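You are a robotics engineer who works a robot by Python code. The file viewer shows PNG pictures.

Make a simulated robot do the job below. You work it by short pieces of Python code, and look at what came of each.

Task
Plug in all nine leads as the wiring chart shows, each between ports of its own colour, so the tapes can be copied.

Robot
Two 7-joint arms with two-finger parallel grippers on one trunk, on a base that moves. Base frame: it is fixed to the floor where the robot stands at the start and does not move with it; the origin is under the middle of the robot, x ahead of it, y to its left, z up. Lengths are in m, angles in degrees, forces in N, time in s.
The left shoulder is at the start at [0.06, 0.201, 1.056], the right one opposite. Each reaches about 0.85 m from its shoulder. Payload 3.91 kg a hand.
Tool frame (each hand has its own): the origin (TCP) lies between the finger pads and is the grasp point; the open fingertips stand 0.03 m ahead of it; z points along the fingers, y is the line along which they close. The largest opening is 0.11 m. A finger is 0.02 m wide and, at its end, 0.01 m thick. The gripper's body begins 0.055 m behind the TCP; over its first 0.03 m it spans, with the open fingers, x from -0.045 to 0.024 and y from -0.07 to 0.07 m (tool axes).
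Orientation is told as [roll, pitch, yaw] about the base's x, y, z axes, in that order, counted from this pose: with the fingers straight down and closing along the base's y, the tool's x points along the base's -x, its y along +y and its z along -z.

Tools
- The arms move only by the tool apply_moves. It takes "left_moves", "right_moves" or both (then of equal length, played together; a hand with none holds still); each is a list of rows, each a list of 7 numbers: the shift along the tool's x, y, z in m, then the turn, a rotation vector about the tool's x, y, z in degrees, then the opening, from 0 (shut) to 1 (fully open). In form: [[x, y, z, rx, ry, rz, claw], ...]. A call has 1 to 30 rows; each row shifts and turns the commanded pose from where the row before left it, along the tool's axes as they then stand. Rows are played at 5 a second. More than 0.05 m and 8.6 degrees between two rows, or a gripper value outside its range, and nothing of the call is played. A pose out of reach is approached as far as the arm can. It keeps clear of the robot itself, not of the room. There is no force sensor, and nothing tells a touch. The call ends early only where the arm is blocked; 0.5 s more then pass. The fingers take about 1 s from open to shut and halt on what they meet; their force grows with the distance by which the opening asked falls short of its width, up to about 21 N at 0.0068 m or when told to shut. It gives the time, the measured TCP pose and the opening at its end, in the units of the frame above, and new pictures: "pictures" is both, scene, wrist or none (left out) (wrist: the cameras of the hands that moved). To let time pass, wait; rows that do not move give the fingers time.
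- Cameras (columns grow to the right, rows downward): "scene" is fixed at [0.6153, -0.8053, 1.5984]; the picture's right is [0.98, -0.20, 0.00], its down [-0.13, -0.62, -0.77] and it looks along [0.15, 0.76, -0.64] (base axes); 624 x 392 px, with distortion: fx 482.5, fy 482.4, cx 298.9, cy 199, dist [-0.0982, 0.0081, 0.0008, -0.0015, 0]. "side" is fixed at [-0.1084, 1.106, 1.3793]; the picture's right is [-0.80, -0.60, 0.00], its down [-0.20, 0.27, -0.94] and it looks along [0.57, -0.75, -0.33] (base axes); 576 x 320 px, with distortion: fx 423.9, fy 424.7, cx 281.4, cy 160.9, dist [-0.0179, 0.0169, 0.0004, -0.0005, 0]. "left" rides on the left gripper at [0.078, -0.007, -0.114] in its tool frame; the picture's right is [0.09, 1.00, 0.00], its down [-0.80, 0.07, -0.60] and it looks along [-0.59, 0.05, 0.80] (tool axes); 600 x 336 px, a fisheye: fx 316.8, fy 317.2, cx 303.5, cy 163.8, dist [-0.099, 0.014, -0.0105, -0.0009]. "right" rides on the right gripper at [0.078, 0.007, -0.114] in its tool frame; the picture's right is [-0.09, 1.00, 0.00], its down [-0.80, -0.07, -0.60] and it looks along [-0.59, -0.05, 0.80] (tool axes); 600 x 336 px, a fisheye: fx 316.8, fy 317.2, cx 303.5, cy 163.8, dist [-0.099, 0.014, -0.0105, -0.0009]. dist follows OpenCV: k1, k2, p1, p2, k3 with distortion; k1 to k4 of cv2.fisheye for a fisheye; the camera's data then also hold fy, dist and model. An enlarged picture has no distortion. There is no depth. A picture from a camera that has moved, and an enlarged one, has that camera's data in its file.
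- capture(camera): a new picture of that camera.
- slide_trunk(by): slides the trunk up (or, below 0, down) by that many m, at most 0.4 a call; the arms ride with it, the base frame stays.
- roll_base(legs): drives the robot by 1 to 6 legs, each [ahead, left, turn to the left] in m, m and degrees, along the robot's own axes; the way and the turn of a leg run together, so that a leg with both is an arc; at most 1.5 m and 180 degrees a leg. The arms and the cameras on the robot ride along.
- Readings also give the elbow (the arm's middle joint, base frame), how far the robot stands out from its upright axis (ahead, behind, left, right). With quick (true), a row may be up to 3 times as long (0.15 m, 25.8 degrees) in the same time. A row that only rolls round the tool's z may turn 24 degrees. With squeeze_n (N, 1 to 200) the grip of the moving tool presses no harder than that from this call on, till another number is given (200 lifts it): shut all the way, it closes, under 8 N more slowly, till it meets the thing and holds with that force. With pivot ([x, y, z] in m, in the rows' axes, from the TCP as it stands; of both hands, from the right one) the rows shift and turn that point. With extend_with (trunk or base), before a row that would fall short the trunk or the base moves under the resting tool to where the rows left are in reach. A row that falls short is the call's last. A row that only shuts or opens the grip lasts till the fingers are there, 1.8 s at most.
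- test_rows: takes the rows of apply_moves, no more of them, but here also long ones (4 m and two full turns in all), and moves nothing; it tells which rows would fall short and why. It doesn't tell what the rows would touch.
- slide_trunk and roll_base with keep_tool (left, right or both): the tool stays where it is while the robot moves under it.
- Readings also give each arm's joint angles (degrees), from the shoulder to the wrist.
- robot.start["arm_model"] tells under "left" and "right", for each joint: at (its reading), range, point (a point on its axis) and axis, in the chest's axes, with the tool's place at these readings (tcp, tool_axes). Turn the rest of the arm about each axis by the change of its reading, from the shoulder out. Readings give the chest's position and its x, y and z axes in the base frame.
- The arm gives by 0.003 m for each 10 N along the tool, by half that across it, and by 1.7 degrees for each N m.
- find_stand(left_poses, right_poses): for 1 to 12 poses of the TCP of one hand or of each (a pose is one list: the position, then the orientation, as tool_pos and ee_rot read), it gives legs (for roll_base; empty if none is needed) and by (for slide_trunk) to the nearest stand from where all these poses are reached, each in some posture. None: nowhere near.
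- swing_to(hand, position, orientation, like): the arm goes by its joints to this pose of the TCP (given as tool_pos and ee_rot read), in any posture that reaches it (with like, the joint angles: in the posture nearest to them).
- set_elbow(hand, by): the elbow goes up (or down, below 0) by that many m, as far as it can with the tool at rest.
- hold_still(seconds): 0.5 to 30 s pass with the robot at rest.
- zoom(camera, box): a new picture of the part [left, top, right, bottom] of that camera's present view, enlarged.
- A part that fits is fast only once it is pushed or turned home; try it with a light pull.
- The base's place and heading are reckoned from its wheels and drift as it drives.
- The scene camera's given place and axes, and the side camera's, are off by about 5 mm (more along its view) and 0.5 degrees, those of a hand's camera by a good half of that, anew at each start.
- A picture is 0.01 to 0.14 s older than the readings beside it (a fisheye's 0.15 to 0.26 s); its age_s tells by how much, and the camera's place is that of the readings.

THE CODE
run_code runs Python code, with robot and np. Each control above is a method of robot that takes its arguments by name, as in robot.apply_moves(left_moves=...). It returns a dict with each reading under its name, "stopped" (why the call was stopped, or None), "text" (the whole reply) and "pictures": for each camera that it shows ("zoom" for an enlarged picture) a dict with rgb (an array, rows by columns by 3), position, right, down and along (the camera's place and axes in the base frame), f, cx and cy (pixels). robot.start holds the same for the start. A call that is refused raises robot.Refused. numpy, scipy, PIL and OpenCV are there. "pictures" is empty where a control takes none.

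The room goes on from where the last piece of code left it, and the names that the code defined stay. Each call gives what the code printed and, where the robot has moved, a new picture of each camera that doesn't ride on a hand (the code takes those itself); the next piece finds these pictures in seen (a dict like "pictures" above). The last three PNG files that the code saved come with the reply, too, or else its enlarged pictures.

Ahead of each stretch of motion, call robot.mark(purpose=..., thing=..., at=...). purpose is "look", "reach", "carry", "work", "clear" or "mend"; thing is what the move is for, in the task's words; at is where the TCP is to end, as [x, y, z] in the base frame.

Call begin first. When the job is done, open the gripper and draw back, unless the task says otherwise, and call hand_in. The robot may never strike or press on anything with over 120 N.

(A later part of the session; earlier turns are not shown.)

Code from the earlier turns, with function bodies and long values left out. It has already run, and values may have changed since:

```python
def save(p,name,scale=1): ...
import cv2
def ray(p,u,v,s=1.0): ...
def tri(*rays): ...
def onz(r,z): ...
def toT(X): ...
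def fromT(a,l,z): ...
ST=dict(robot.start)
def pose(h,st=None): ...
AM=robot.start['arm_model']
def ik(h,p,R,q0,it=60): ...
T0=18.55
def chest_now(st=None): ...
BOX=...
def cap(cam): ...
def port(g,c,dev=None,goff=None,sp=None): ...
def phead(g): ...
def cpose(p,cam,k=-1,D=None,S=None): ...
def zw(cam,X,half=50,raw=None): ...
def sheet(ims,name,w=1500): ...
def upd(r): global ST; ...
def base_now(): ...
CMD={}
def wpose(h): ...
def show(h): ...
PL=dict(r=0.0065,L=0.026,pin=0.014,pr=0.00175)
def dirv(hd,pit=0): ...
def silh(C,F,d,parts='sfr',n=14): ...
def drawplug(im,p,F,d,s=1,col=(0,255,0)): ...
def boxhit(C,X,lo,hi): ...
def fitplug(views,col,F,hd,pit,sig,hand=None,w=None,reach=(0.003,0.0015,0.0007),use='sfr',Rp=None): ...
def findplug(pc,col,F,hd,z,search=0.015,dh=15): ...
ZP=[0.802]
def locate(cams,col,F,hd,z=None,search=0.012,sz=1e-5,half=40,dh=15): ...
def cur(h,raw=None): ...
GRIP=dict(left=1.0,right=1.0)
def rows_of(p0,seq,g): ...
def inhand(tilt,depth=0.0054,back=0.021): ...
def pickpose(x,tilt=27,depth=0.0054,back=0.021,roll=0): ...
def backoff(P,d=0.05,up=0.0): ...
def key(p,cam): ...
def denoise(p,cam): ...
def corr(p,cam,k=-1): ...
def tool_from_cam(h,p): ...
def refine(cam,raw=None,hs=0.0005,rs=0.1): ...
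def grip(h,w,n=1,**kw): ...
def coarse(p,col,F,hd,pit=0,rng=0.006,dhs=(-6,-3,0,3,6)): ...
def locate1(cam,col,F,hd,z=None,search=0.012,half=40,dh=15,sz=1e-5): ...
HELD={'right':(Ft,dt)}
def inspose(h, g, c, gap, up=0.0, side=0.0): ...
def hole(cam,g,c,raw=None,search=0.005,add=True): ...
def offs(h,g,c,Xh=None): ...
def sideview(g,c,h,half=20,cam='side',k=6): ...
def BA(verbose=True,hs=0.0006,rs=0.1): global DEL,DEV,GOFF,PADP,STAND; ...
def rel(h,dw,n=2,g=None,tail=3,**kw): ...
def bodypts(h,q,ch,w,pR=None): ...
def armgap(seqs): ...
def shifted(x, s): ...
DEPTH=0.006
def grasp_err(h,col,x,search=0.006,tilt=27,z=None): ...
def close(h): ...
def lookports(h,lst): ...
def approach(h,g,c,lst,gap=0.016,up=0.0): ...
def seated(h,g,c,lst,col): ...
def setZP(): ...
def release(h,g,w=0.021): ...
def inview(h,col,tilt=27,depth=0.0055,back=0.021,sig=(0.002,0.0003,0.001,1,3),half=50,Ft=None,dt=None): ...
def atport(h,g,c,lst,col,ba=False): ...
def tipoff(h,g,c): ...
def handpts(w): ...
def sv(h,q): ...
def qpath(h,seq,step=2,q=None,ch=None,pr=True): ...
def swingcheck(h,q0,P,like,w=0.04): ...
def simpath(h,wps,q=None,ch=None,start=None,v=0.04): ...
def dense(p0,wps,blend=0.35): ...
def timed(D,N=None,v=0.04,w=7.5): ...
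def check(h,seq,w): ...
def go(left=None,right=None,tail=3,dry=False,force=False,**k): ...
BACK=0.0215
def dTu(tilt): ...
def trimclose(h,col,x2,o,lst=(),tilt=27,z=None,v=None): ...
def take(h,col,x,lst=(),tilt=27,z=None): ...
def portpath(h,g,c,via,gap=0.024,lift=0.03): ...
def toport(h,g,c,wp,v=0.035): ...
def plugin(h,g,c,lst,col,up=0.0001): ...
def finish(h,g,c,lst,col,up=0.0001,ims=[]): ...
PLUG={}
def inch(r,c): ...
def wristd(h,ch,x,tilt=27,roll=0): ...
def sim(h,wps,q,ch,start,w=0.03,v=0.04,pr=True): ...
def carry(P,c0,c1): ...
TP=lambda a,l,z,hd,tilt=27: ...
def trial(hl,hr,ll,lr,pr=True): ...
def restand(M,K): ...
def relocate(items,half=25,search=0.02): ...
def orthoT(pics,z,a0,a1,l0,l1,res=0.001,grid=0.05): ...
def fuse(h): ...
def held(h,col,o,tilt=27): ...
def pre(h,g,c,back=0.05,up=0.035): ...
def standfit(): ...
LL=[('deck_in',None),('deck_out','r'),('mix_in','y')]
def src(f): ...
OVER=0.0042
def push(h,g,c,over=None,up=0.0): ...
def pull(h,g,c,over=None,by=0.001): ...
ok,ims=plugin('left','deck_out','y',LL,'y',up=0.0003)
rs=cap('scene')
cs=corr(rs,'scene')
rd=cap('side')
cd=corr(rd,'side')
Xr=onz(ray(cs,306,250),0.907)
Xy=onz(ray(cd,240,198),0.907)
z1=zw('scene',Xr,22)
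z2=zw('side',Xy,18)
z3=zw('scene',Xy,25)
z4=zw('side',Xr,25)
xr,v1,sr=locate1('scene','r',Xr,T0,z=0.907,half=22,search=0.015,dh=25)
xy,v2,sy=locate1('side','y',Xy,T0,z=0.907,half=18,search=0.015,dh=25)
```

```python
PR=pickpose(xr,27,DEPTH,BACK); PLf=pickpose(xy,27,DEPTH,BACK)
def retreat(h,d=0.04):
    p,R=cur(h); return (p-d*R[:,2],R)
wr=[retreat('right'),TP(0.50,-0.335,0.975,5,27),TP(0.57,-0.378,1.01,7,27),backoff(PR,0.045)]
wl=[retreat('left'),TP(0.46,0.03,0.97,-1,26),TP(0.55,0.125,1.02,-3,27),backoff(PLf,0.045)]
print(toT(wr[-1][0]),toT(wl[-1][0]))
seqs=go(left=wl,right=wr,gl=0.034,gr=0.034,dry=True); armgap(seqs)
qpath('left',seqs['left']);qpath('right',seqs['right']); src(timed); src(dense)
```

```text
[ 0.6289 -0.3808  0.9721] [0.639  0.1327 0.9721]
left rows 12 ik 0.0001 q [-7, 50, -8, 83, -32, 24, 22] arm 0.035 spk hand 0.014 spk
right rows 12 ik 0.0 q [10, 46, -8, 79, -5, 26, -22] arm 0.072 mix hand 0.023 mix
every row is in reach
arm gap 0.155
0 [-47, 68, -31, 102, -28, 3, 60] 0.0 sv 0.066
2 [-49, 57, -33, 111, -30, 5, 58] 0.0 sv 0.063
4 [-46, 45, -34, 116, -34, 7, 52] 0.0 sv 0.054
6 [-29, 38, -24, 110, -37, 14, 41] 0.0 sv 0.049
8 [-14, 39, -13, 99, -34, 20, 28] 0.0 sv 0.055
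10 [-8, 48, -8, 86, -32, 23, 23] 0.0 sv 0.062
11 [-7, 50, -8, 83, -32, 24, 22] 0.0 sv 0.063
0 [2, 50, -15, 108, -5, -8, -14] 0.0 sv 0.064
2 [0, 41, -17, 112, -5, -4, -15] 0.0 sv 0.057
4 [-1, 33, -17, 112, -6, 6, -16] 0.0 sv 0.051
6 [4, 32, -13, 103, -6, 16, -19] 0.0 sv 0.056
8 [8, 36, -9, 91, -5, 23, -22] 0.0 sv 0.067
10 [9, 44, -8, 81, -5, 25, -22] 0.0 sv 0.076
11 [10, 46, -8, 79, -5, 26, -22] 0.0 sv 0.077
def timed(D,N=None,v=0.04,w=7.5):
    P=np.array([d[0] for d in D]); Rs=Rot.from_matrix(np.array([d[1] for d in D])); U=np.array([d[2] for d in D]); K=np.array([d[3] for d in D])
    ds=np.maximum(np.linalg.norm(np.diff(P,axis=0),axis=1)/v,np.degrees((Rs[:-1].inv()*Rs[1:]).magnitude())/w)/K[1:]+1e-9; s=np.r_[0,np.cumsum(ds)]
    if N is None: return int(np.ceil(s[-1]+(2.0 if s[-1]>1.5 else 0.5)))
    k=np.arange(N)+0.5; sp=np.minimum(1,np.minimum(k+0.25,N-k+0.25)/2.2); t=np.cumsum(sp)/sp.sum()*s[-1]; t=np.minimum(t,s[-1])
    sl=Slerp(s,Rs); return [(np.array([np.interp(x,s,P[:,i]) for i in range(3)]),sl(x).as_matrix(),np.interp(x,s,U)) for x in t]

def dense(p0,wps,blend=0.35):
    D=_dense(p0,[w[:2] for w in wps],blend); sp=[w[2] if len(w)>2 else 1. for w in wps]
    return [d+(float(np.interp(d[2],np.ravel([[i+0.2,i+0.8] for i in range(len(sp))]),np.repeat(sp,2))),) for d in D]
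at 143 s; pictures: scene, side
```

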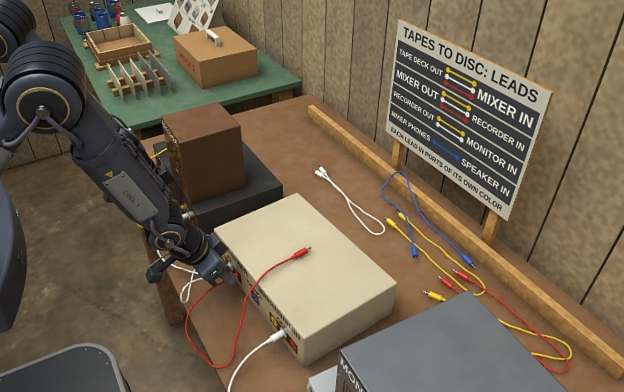

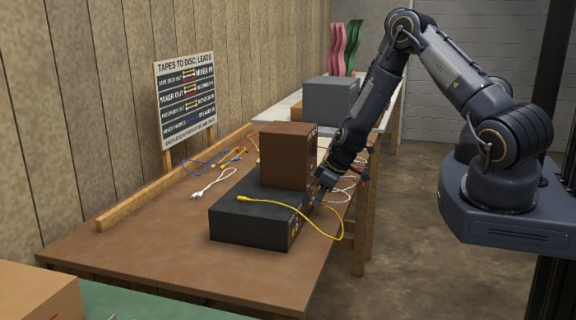

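```python
def release2(w=0.021):
    p,R=cur('right'); robot.mark(purpose='clear',thing='the seated plugs',at=(p-0.04*R[:,2]).round(3).tolist())
    upd(robot.apply_moves(left_moves=[[0.]*6+[w/0.11]],right_moves=[[0.]*6+[w/0.11]])); GRIP['left']=GRIP['right']=w/0.11; print(ST['left_grip_width'],ST['right_grip_width'])
release2()
robot.mark(purpose='reach',thing='free plugs of the red and the yellow lead',at=wr[-1][0].round(3).tolist())
r=go(left=wl,right=wr,gl=0.034,gr=0.034); print(r['stopped'])
sheet([cap('left')['rgb'],cap('right')['rgb']],'a.png',1200)
```

```text
0.0211 0.0209
left rows 12 ik 0.0001 q [-7, 50, -8, 83, -32, 24, 22] arm 0.036 spk hand 0.015 spk
right rows 12 ik 0.0001 q [10, 46, -8, 79, -5, 25, -22] arm 0.072 mix hand 0.024 mix
left err mm [ 0.8 -2.6 -2. ] deg [ 0.15  0.14 -0.3 ]
left T [0.6389 0.13   0.9701] rpy [  0.2 -26.9  14.9] w 0.0343 q [-7.2, 50.1, -7.8, 83.1, -32.4, 23.4, 22.9] chest z 1.1431 t 147.3
right err mm [-3.3  0.3  2.1] deg [ 0.    0.   -0.01]
right T [ 0.6259 -0.3795  0.9742] rpy [  0.  -27.   25.4] w 0.034 q [8.6, 45.2, -9.8, 80.0, -2.0, 25.0, -24.4] chest z 1.1431 t 147.3
None
at 147 s; pictures: scene, side, a.png
```

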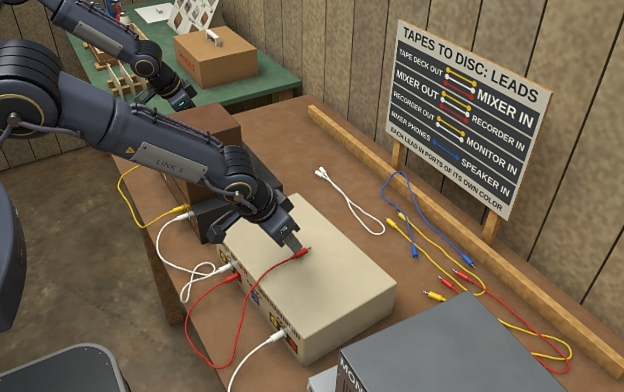

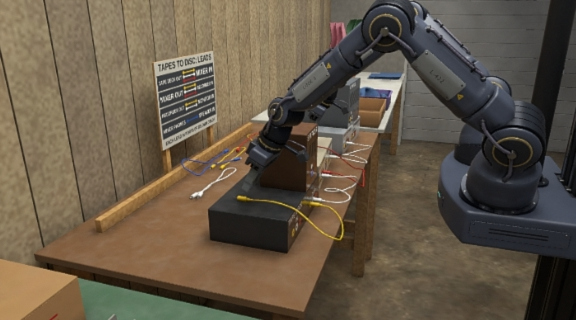

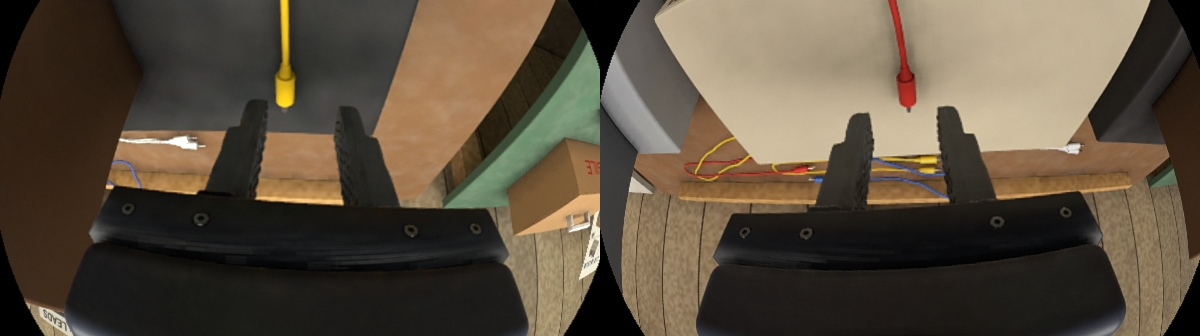

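```python
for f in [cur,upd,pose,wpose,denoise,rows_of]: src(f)
print(CMD)
fuse('left');fuse('right')
def two(h,cam,col,x,s_fixed,z):
    x2,v,s2=locate1(h,col,x[:3],x[3],z=z,half=45,search=0.015,dh=9)
    def rr(o):
        t,R=cpose(o['m'],o['cam'],o['k']); d=R@np.r_[o['xy'],1]; return t,d/np.linalg.norm(d)
    X,e=tri(rr(s2),rr(s_fixed)); print('tri',toT(X),e); return x2,X,v
x2r,XR_,v1=two('right','scene','r',xr,sr,0.907); x2y,XY_,v2=two('left','side','y',xy,sy,0.907)
sheet([v1,v2],'a.png',1300)
```

```text
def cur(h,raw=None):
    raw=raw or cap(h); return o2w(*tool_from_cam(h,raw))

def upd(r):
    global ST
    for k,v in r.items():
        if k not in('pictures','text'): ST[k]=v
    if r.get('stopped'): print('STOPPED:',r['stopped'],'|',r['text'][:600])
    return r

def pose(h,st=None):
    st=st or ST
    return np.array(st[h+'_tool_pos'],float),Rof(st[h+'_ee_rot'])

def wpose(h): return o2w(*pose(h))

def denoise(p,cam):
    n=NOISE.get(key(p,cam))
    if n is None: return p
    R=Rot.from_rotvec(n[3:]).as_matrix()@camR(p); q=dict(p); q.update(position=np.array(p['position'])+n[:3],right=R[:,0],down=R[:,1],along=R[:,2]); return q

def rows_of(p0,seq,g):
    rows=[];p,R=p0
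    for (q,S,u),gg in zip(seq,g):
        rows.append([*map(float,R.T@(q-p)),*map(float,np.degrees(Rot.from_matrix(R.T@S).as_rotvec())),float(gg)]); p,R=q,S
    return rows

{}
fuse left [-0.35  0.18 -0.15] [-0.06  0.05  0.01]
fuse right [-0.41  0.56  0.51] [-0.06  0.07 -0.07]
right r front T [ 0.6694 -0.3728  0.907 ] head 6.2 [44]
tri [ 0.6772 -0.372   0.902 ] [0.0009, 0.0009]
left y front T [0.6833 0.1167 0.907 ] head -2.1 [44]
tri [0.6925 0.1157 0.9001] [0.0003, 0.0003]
at 147 s; pictures: a.png
```

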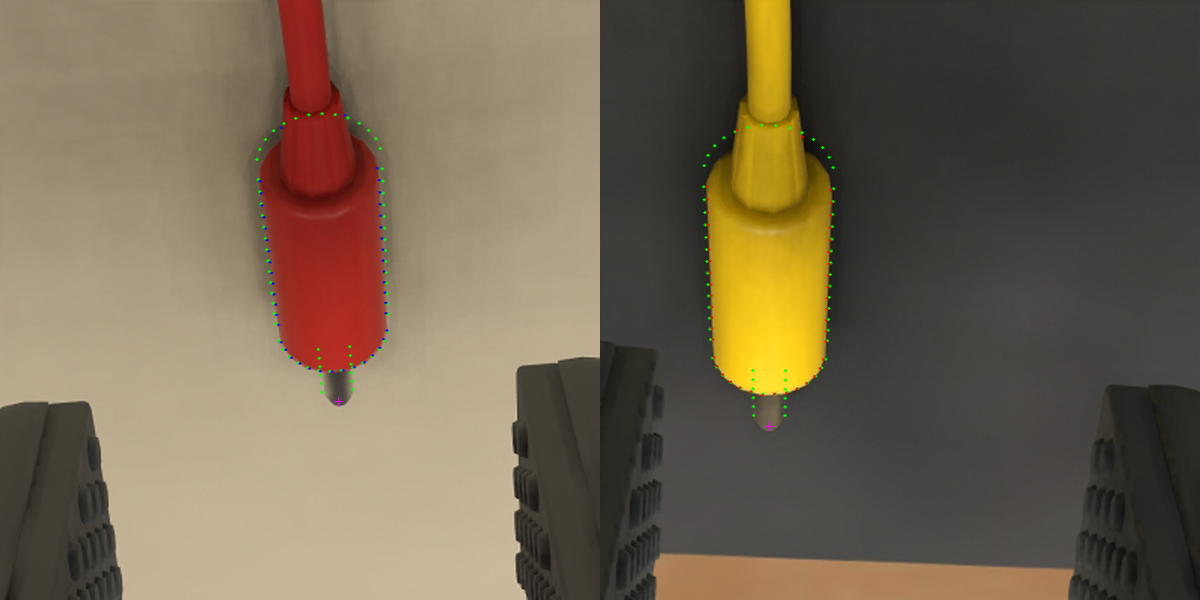

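```python
x2r,v1,_=locate1('right','r',XR_,x2r[3],z=0.9015,half=45,search=0.006,dh=6,sz=0.003)
x2y,v2,_=locate1('left','y',XY_,x2y[3],z=0.9005,half=45,search=0.006,dh=6,sz=0.003)
sheet([v1,v2],'a.png',1300); print(PL, port('mix_in','w'),port('deck_out','w'),port('spk_in','b'),ZP)
```

```text
right r front T [ 0.6783 -0.372   0.9004] head 6.6 [50]
left y front T [0.6917 0.116  0.9008] head -2.2 [50]
{'r': 0.00612, 'L': 0.0256, 'pin': 0.014, 'pr': 0.00175} [ 0.6064 -0.0853  0.8364] [0.5222 0.1005 0.8363] [0.5153 0.1214 0.9314] [np.float64(0.8071481035075497)]
at 147 s; pictures: a.png
```

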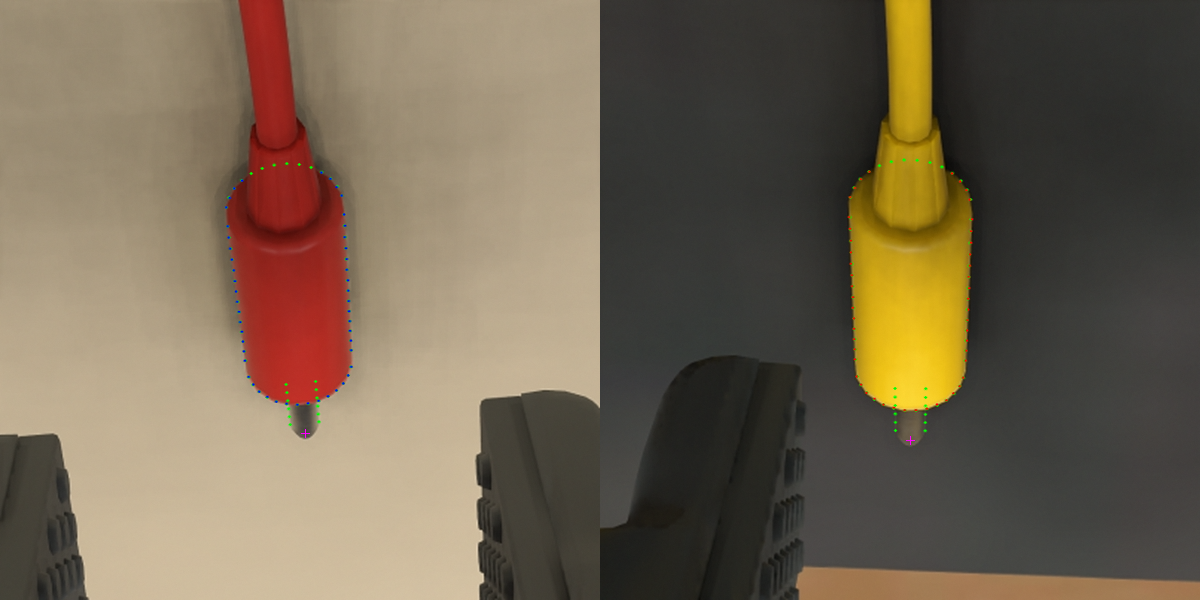

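```python
ZT=0.9012
x2r,_,_=locate1('right','r',x2r[:3],x2r[3],z=ZT,half=45,search=0.004,dh=6); x2y,_,_=locate1('left','y',x2y[:3],x2y[3],z=ZT,half=45,search=0.004,dh=6)
PR=pickpose(x2r,27,DEPTH,BACK); PLf=pickpose(x2y,27,DEPTH,BACK)
robot.mark(purpose='reach',thing='free plugs of the red and the yellow lead',at=PR[0].round(3).tolist())
r=go(left=[backoff(PLf,0.022),PLf],right=[backoff(PR,0.022),PR],v=0.016); print(r['stopped'])
fuse('left');fuse('right')
x3r,or_,v1=grasp_err('right','r',x2r,z=ZT); x3y,oy_,v2=grasp_err('left','y',x2y,z=ZT)
sheet([v1,v2],'a.png',1300)
```

```text
right r front T [ 0.6773 -0.372   0.9012] head 6.7 [52]
left y front T [0.6912 0.116  0.9012] head -2.2 [50]
left rows 6 ik 0.0001 q [-7, 59, -9, 75, -32, 22, 25] arm 0.059 spk hand 0.02 deck
right rows 6 ik 0.0001 q [10, 54, -9, 73, -2, 23, -24] arm 0.087 mix hand 0.021 mix
left err mm [-1.   0.7 -0.3] deg [ 0.17  0.36 -0.09]
left T [0.6641 0.118  0.9259] rpy [  0.3 -26.7  16.1] w 0.0341 q [-7.2, 58.8, -8.9, 75.5, -31.8, 22.4, 24.7] chest z 1.1431 t 149.2
right err mm [2.2 0.5 0.4] deg [ 0.05 -0.31 -0.17]
right T [ 0.6534 -0.3752  0.9266] rpy [ -0.1 -27.3  25.1] w 0.034 q [9.6, 53.7, -9.4, 73.3, -1.7, 22.8, -23.7] chest z 1.1431 t 149.2
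None
fuse left [-0.19 -0.19  0.21] [0.02 0.1  0.02]
fuse right [ 0.43 -0.13  0.48] [-0.04  0.06 -0.02]
right r front T [ 0.6772 -0.3709  0.9012] head 6.7 [52]
right back,side,depth mm [19.34  1.29  5.73]
left y front T [0.69   0.117  0.9012] head -2.0 [46]
left back,side,depth mm [20.76 -0.08  6.36]
at 149 s; pictures: scene, side, a.png
```

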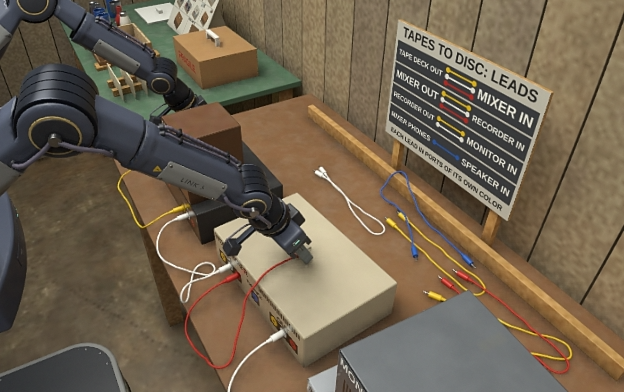

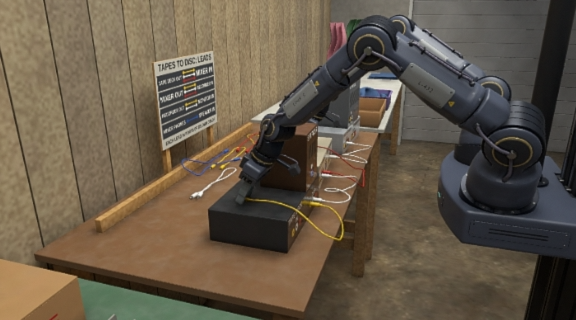

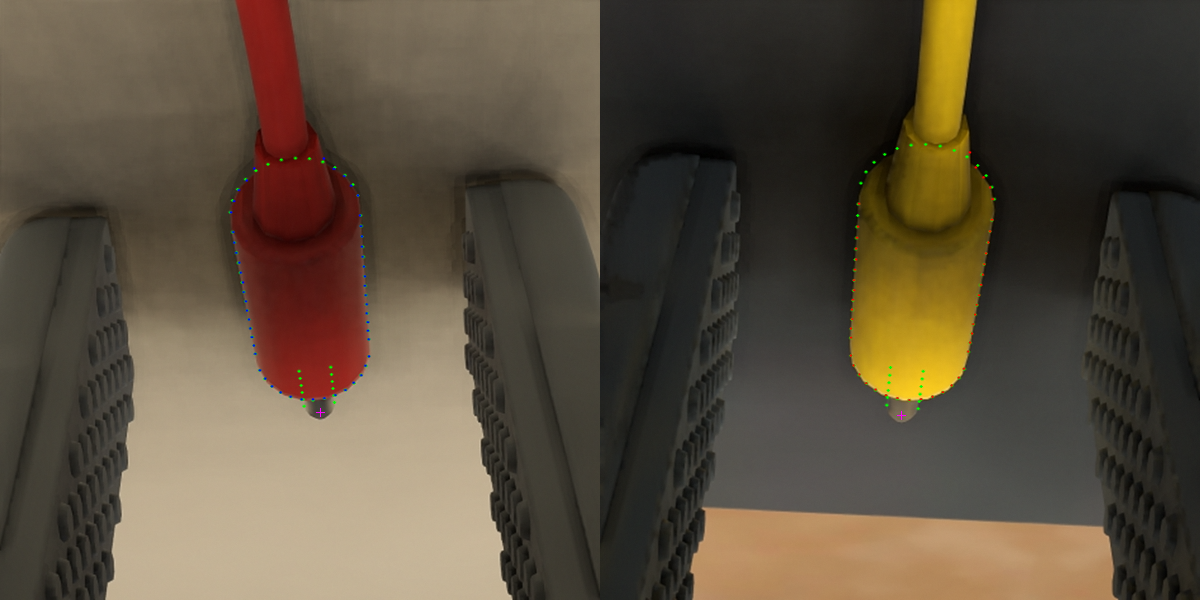

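```python
dT,uT=dTu(27)
b=(or_[0]-BACK)*dT+np.array([0,0.001,0])
gl,gr=GRIP['left'],GRIP['right']
upd(robot.apply_moves(right_moves=[[*map(float,b),0,0,0,gr]]+[[0.]*7]*3,left_moves=[[0.]*6+[gl]]+[[0.]*7]*3)); GRIP['left']=GRIP['right']=0.
print(ST['left_grip_width'],ST['right_grip_width'])
v1=held('right','r',[BACK,0,or_[2]]); v2=held('left','y',oy_)
sheet([v1,v2],'a.png',1300)
```

```text
0.0112 0.0113
right in hand: dF(along,side,up) mm [ 0.51 -0.16 -0.19] dyaw -0.38 dpitch 0.01 [50]
held back,depth 22.0 5.5
left in hand: dF(along,side,up) mm [-0.06 -0.29 -0.17] dyaw 0.04 dpitch -0.19 [31]
held back,depth 21.3 5.8
at 151 s; pictures: scene, side, a.png
```

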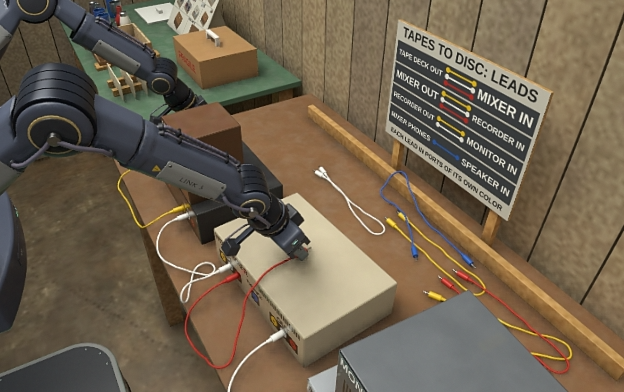

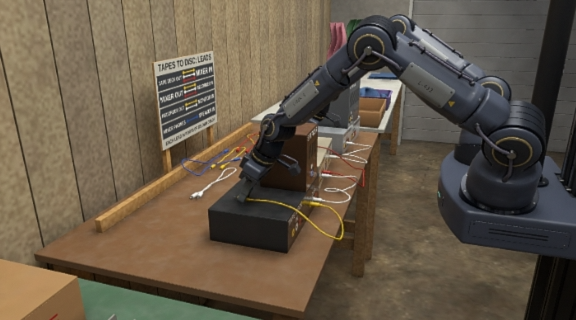

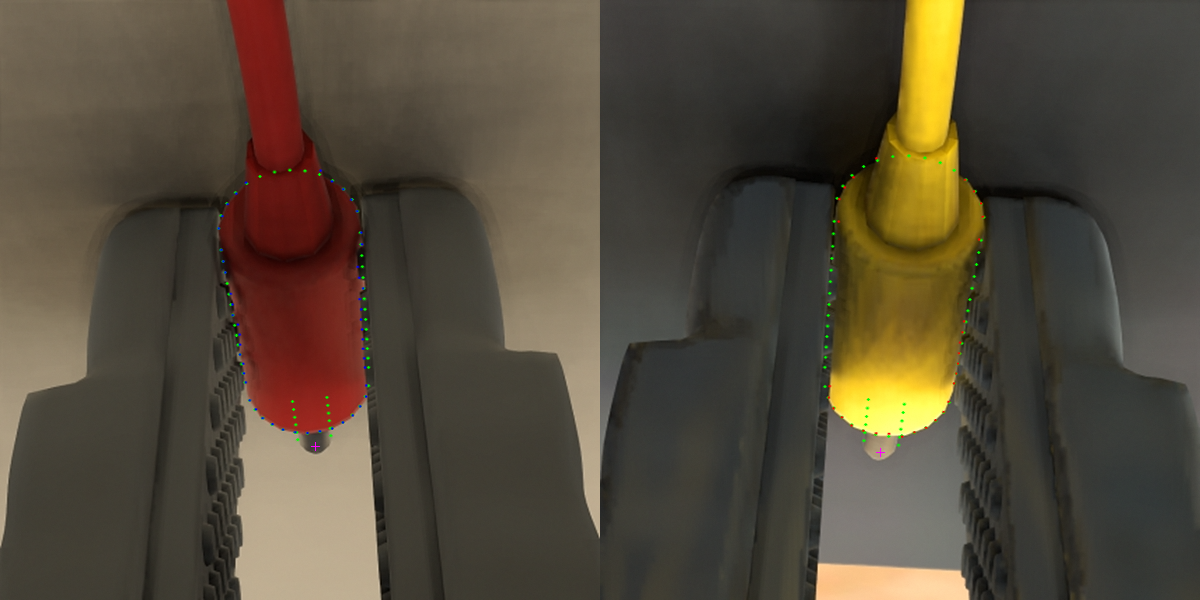

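```python
wr=portpath('right','deck_out','r',[TP(0.56,-0.35,0.99,5,27),TP(0.45,-0.26,0.98,2,27),TP(0.43,-0.14,0.94,0,27),pre('right','deck_out','r')],lift=0.035)
seqs=go(right=wr,dry=True,v=0.035); armgap(seqs); qpath('right',seqs['right'],3)
```

```text
right rows 17 ik 0.0001 q [-44, 67, -31, 110, 16, -8, 13] arm 0.059 spk hand 0.032 mix
every row is in reach
arm gap 0.142
0 [9, 53, -10, 74, -2, 24, -23] 0.0001 sv 0.08
3 [3, 39, -14, 92, -3, 19, -20] 0.0 sv 0.067
6 [-13, 32, -25, 113, -4, 7, -10] 0.0 sv 0.053
9 [-36, 38, -37, 126, 2, -3, 1] 0.0 sv 0.062
12 [-50, 53, -36, 124, 14, -7, 11] 0.0 sv 0.071
15 [-45, 66, -31, 113, 16, -9, 13] 0.0 sv 0.074
16 [-44, 67, -31, 110, 16, -8, 13] 0.0 sv 0.074
at 151 s; pictures: scene, side
```

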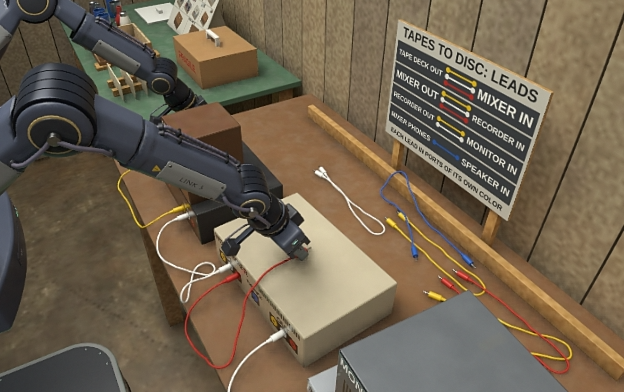

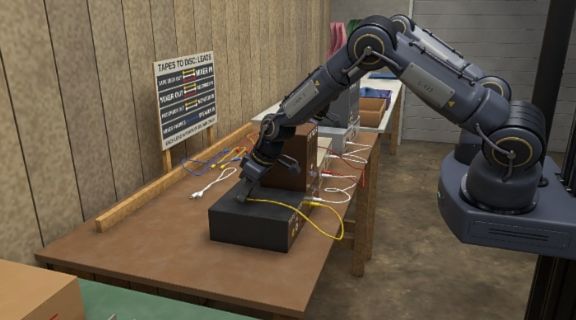

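```python
r=toport('right','deck_out','r',wr); print(r['stopped'])
LD=[('spk_in',None),('deck_in',None),('mix_in','y')]
ims=atport('right','deck_out','r',LD,'r'); sheet(ims,'a.png',1600)
```

```text
right rows 17 ik 0.0001 q [-44, 67, -31, 110, 16, -8, 13] arm 0.059 spk hand 0.032 mix
right err mm [0.7 0.9 0.1] deg [ 0.03 -0.1  -0.03]
right T [ 0.4771 -0.1022  0.8619] rpy [  0.  -27.1  18.8] w 0.0113 q [-43.7, 67.1, -30.7, 110.3, 15.4, -8.3, 13.0] chest z 1.1427 t 155.5
None
right deck_out r hole off right,up mm 2.47 -0.49 r 2.25 q 1.0
right spk_in [('b', -2.91, 4.97, 11.23, 0.15)]
right deck_in [('y', 3.66, -0.62, 11.09, 1.0), ('w', 3.53, -0.65, 11.05, 1.0), ('r', 3.38, -0.62, 11.07, 1.0)]
right mix_in [('y', 1.52, -0.62, 11.01, 1.0)]
refine right [-1.99  2.12  1.02] [ 0.01 -0.03 -0.06] res 0.07
right in hand: dF(along,side,up) mm [ 0.12 -0.02 -0.17] dyaw -0.05 dpitch -0.01 [44]
right tip to port: along -8.65 left 3.23 up -0.32 | yaw 0.01 pitch 0.07
at 155 s; pictures: scene, side, a.png
```

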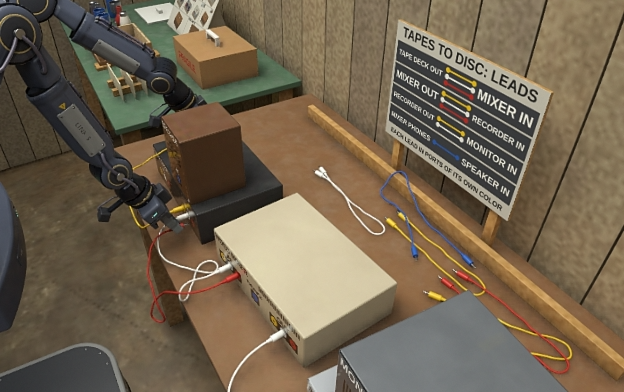

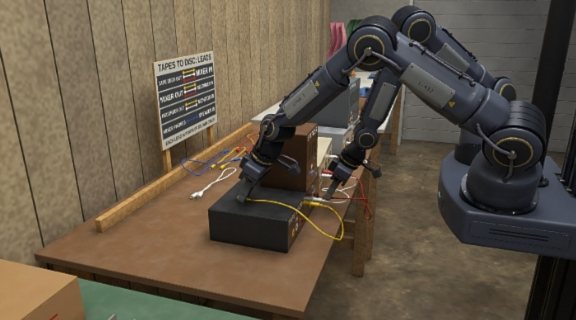

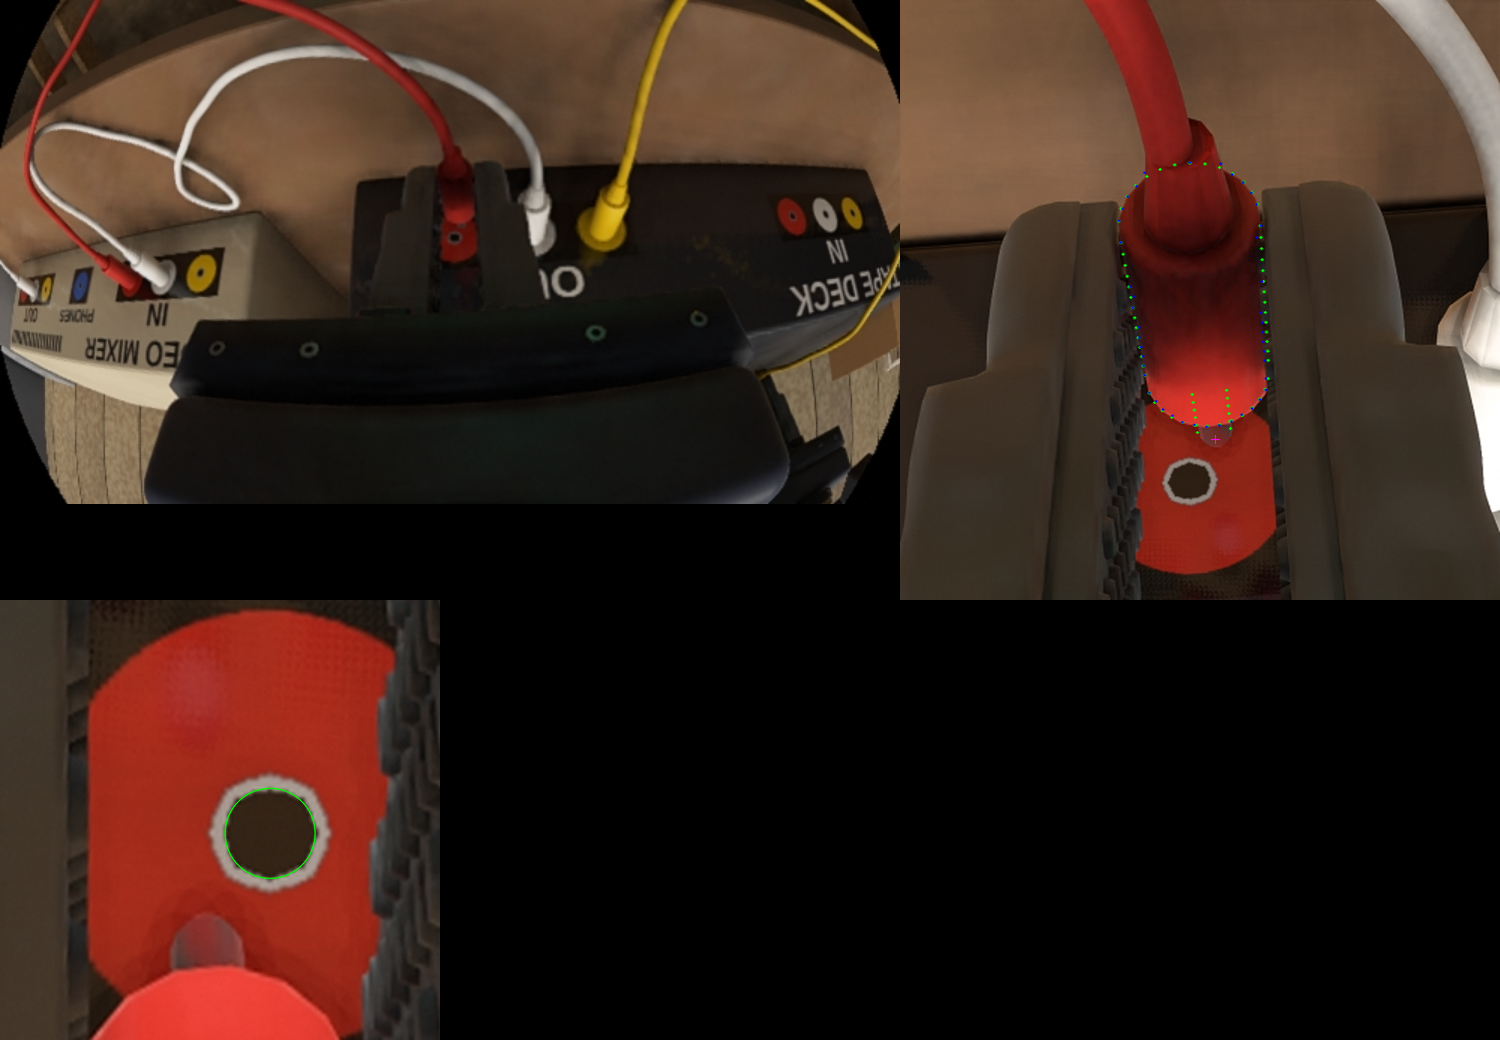

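```python
LD=[('deck_in',None),('mix_in','y'),('mix_ph',None)]
ok,ims=plugin('right','deck_out','r',LD,'r',up=0.0003); print(ok)
sheet(ims,'a.png',1700)
```

```text
right rows 2 ik 0.0 q [-43, 67, -31, 109, 15, -7, 13] arm 0.052 spk hand 0.03 spk
right err mm [-1.1 -1.3  0.4] deg [-0.01 -0.03 -0.09]
right T [ 0.4817 -0.1038  0.8626] rpy [  0.  -27.1  18.8] w 0.0113 q [-43.0, 66.8, -30.8, 109.6, 14.9, -7.7, 12.6] chest z 1.1427 t 156.5
right deck_out r hole off right,up mm 1.83 -1.56 r 2.27 q 0.85
right deck_in [('y', 0.72, -1.65, 11.14, 1.0), ('w', 0.86, -1.66, 11.15, 1.0), ('r', 0.99, -1.69, 11.17, 0.98)]
right mix_in [('y', 2.16, -1.73, 11.08, 1.0)]
right mix_ph [('b', 2.49, -1.8, 11.11, 1.0)]
refine right [-0.22  1.96  1.1 ] [ 0.   -0.09 -0.05] res 0.07
right tip to port: along -2.44 left -0.45 up 1.46 | yaw 0.03 pitch 0.14
NOT CENTRED
False
at 157 s; pictures: scene, side, a.png
```

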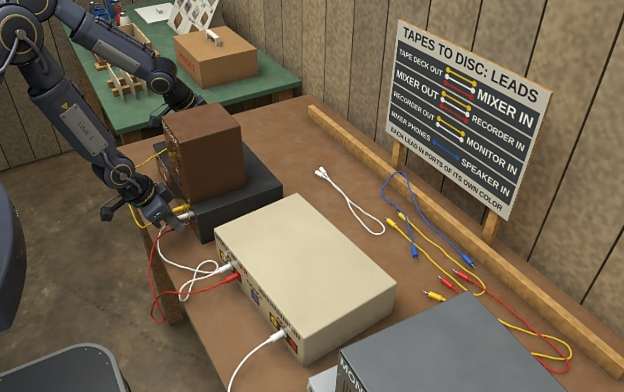

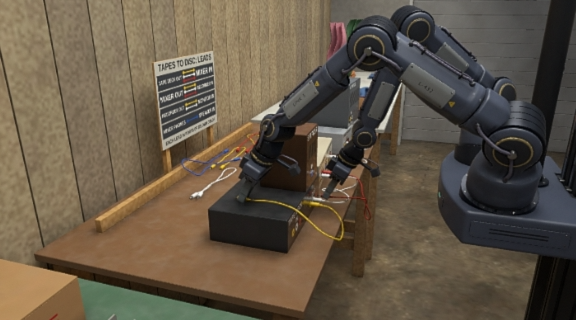

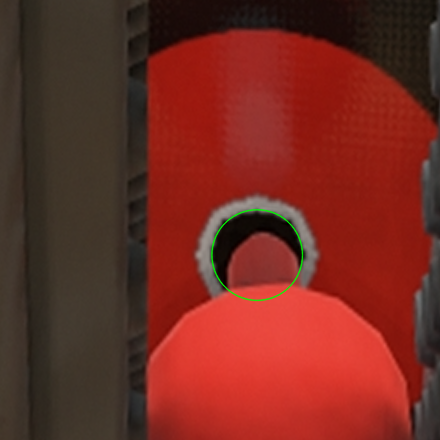

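```python
ok,ims=finish('right','deck_out','r',LD,'r',up=0.0003); print(ok)
sheet(ims,'a.png',1700)
```

```text
right deck_in [('y', 0.47, -0.62, 11.23, 1.0), ('w', 0.74, -0.63, 11.2, 1.0), ('r', 1.0, -0.66, 11.22, 0.98)]
right mix_in [('y', 3.71, -0.85, 11.16, 1.0)]
right mix_ph [('b', 5.03, -1.06, 11.17, 1.0)]
refine right [ 0.38  2.69 -0.07] [-0.02 -0.03  0.01] res 0.06
right in hand: dF(along,side,up) mm [ 0.15 -0.12 -0.06] dyaw -0.13 dpitch 0.02 [43]
right SEAT 0.29 (home ~ +0.1, short ~ -2) | along 0.82 left -0.58 up -0.32 pitch -0.54
right deck_in [('y', 0.19, -0.9, 11.2, 1.0), ('w', 0.37, -0.91, 11.16, 0.99), ('r', 0.51, -0.86, 11.16, 1.0)]
right mix_in [('y', 1.58, -0.91, 11.09, 1.0)]
right mix_ph [('b', 1.78, -1.01, 11.09, 1.0)]
refine right [-0.04  1.39  0.55] [-0.02 -0.04 -0.04] res 0.04
right in hand: dF(along,side,up) mm [ 0.14 -0.12 -0.05] dyaw -0.18 dpitch 0.01 [42]
right SEAT 0.29 (home ~ +0.1, short ~ -2) | along 0.92 left -0.56 up -0.38 pitch 0.04
True
at 159 s; pictures: scene, side, a.png
```

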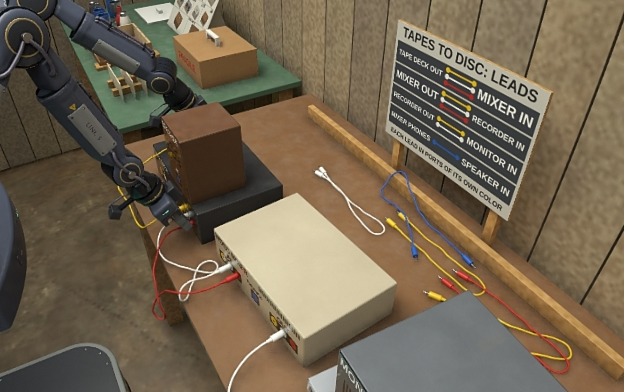

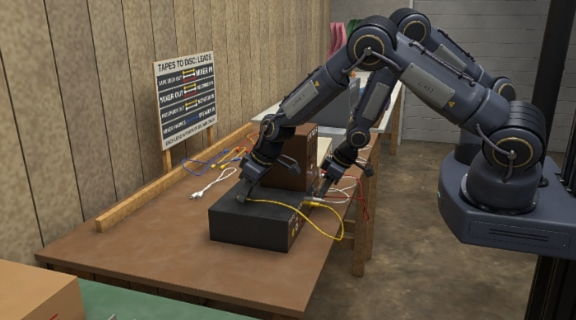

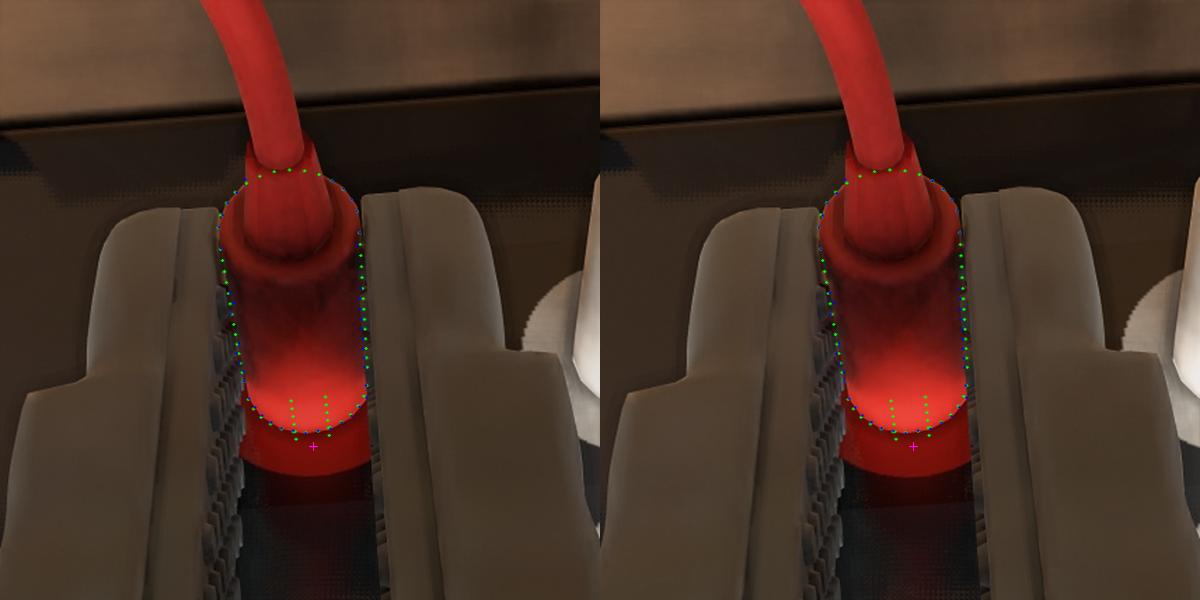

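```python
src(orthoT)
pics=[corr(cap('scene'),'scene')]
boxes=[[300,150,420,245],[360,160,490,265],[400,230,520,320],[470,280,600,380]]
zs=[corr(robot.zoom(camera='scene',box=b)['pictures']['zoom'],'scene') for b in boxes]
o=orthoT(zs,0.805,0.78,1.12,-0.85,0.05,0.0006); print(type(o))
save(o if isinstance(o,np.ndarray) else o[0],'a.png')
sheet([z['rgb'] for z in zs],'b.png',1300)
```

```text
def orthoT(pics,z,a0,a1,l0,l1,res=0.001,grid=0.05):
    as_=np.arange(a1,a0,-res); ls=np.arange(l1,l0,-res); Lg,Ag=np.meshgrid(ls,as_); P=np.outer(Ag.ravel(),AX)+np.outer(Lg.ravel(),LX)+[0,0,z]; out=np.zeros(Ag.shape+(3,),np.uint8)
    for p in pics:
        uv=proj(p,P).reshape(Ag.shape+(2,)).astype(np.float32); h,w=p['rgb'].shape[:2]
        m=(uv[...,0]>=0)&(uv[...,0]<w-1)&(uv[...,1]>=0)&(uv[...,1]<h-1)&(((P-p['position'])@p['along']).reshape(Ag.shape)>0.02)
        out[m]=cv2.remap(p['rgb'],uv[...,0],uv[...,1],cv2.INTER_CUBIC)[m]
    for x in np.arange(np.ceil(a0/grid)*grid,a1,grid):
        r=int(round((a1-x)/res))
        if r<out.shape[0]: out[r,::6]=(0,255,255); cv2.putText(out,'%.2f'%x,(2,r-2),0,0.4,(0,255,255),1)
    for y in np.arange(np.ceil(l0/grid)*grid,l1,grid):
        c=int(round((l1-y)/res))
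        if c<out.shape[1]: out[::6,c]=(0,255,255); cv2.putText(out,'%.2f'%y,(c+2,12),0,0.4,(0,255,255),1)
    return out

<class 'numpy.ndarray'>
at 159 s; pictures: a.png, b.png
```

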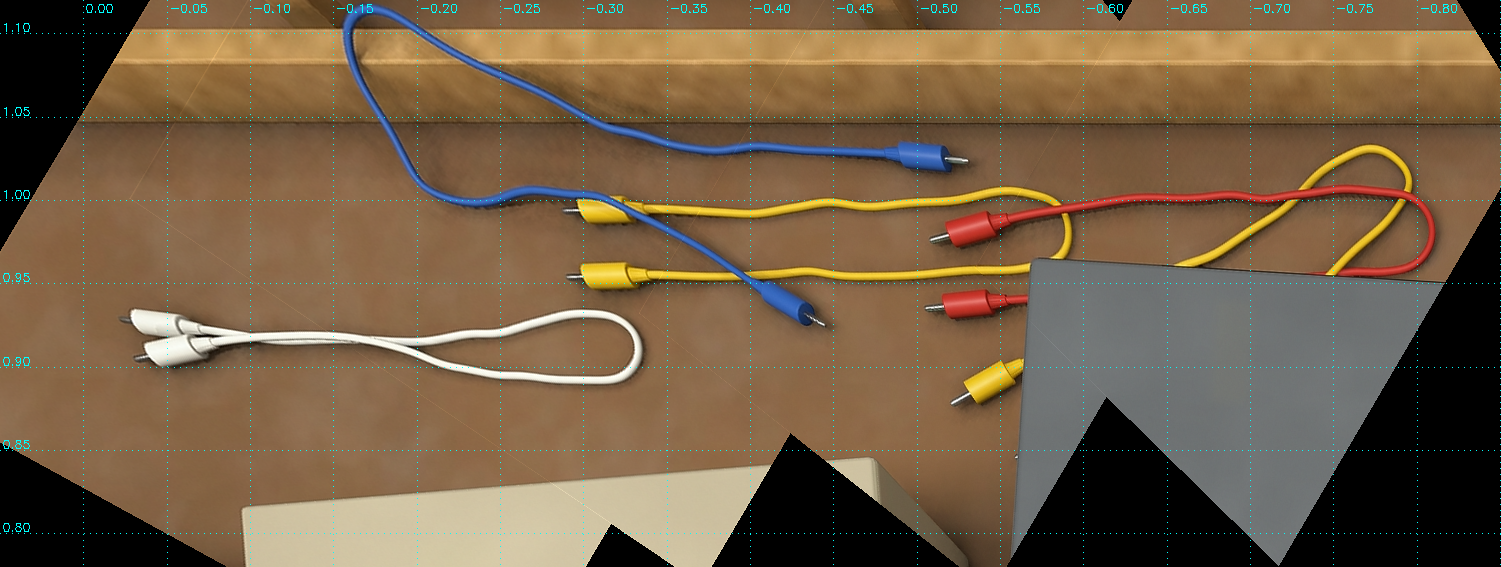

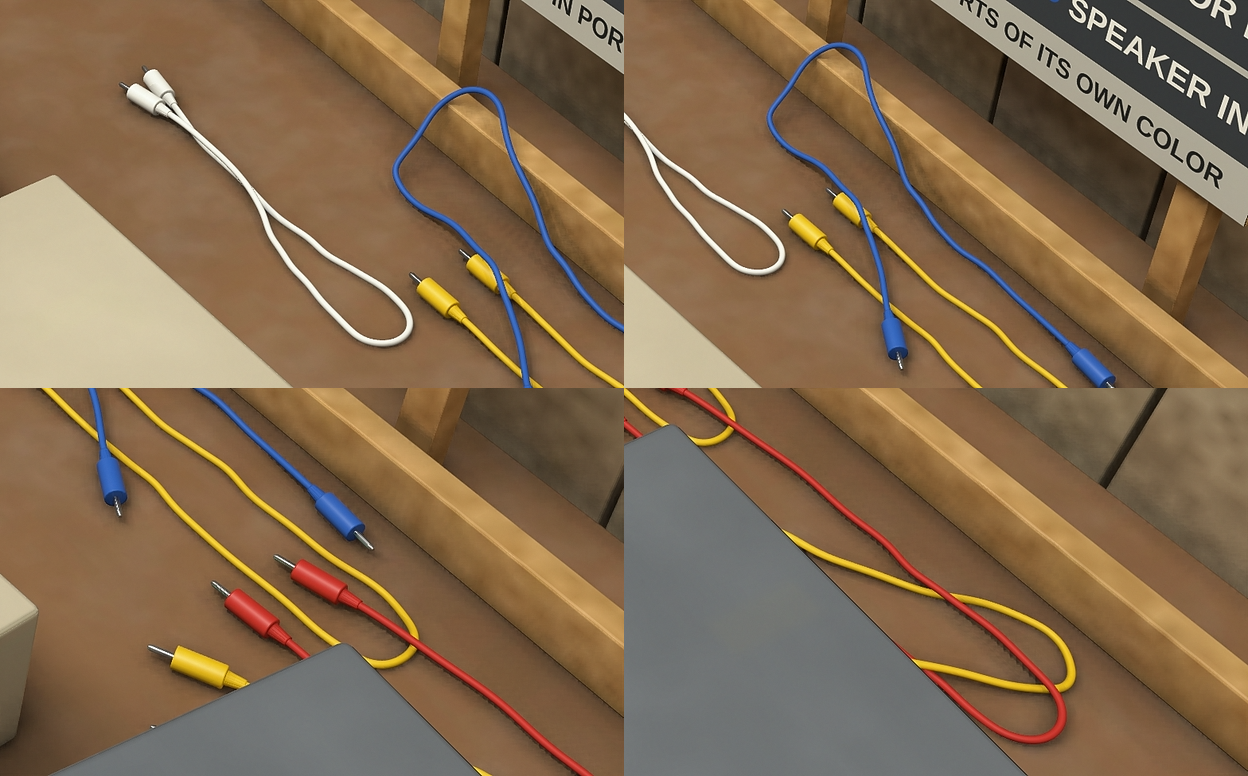

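```python
ZF=0.8064
cand=dict(Bn=('b',0.927,-0.437,-122),Bf=('b',1.025,-0.519,-95),R2f=('r',0.977,-0.52,106),R2n=('r',0.936,-0.518,95),Y2n=('y',0.953,-0.303,92),Y3f=('y',0.883,-0.534,120),W3f=('w',0.929,-0.032,80),W3n=('w',0.905,-0.042,100))
ims=[]
for k,(c,a,l,hd) in cand.items():
    x,v,_=locate1('scene',c,fromT(a,l,ZF),T0+hd,z=ZF,half=22,search=0.008,dh=9); PLUG[k]=x; ims.append(cv2.resize(v,None,fx=0.6,fy=0.6))
sheet(ims,'a.png',1500)
print(AM['left']['range'],AM['right']['range']); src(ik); print(chest_now(), base_now())
print({k:v for k,v in ST.items() if 'out' in k or 'stand' in k})
```

```text
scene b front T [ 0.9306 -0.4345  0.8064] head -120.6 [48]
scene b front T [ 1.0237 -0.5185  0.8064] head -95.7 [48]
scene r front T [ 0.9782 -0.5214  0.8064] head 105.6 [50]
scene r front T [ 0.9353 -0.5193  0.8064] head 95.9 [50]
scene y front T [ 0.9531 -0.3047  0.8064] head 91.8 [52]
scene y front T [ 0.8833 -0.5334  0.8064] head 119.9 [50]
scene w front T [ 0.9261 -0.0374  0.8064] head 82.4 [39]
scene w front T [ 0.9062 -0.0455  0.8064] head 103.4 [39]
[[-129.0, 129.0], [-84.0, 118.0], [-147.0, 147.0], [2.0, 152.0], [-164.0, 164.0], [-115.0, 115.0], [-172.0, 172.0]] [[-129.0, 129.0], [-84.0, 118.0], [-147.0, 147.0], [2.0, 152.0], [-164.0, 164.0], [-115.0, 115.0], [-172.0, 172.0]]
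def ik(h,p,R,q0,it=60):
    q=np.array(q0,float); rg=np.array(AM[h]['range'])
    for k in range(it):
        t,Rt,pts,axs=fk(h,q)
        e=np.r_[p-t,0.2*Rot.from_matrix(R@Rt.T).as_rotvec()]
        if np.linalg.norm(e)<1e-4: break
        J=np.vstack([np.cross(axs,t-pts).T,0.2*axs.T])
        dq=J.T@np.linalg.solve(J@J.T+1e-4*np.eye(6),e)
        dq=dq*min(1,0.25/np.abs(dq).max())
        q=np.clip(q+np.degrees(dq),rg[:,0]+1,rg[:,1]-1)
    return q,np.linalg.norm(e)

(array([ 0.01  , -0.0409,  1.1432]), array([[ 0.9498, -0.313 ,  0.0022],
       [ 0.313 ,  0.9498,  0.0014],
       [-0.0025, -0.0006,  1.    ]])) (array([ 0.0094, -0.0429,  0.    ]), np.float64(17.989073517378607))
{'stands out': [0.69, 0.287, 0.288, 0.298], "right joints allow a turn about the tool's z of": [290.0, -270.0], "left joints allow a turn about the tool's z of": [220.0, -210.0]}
at 159 s; pictures: a.png
```

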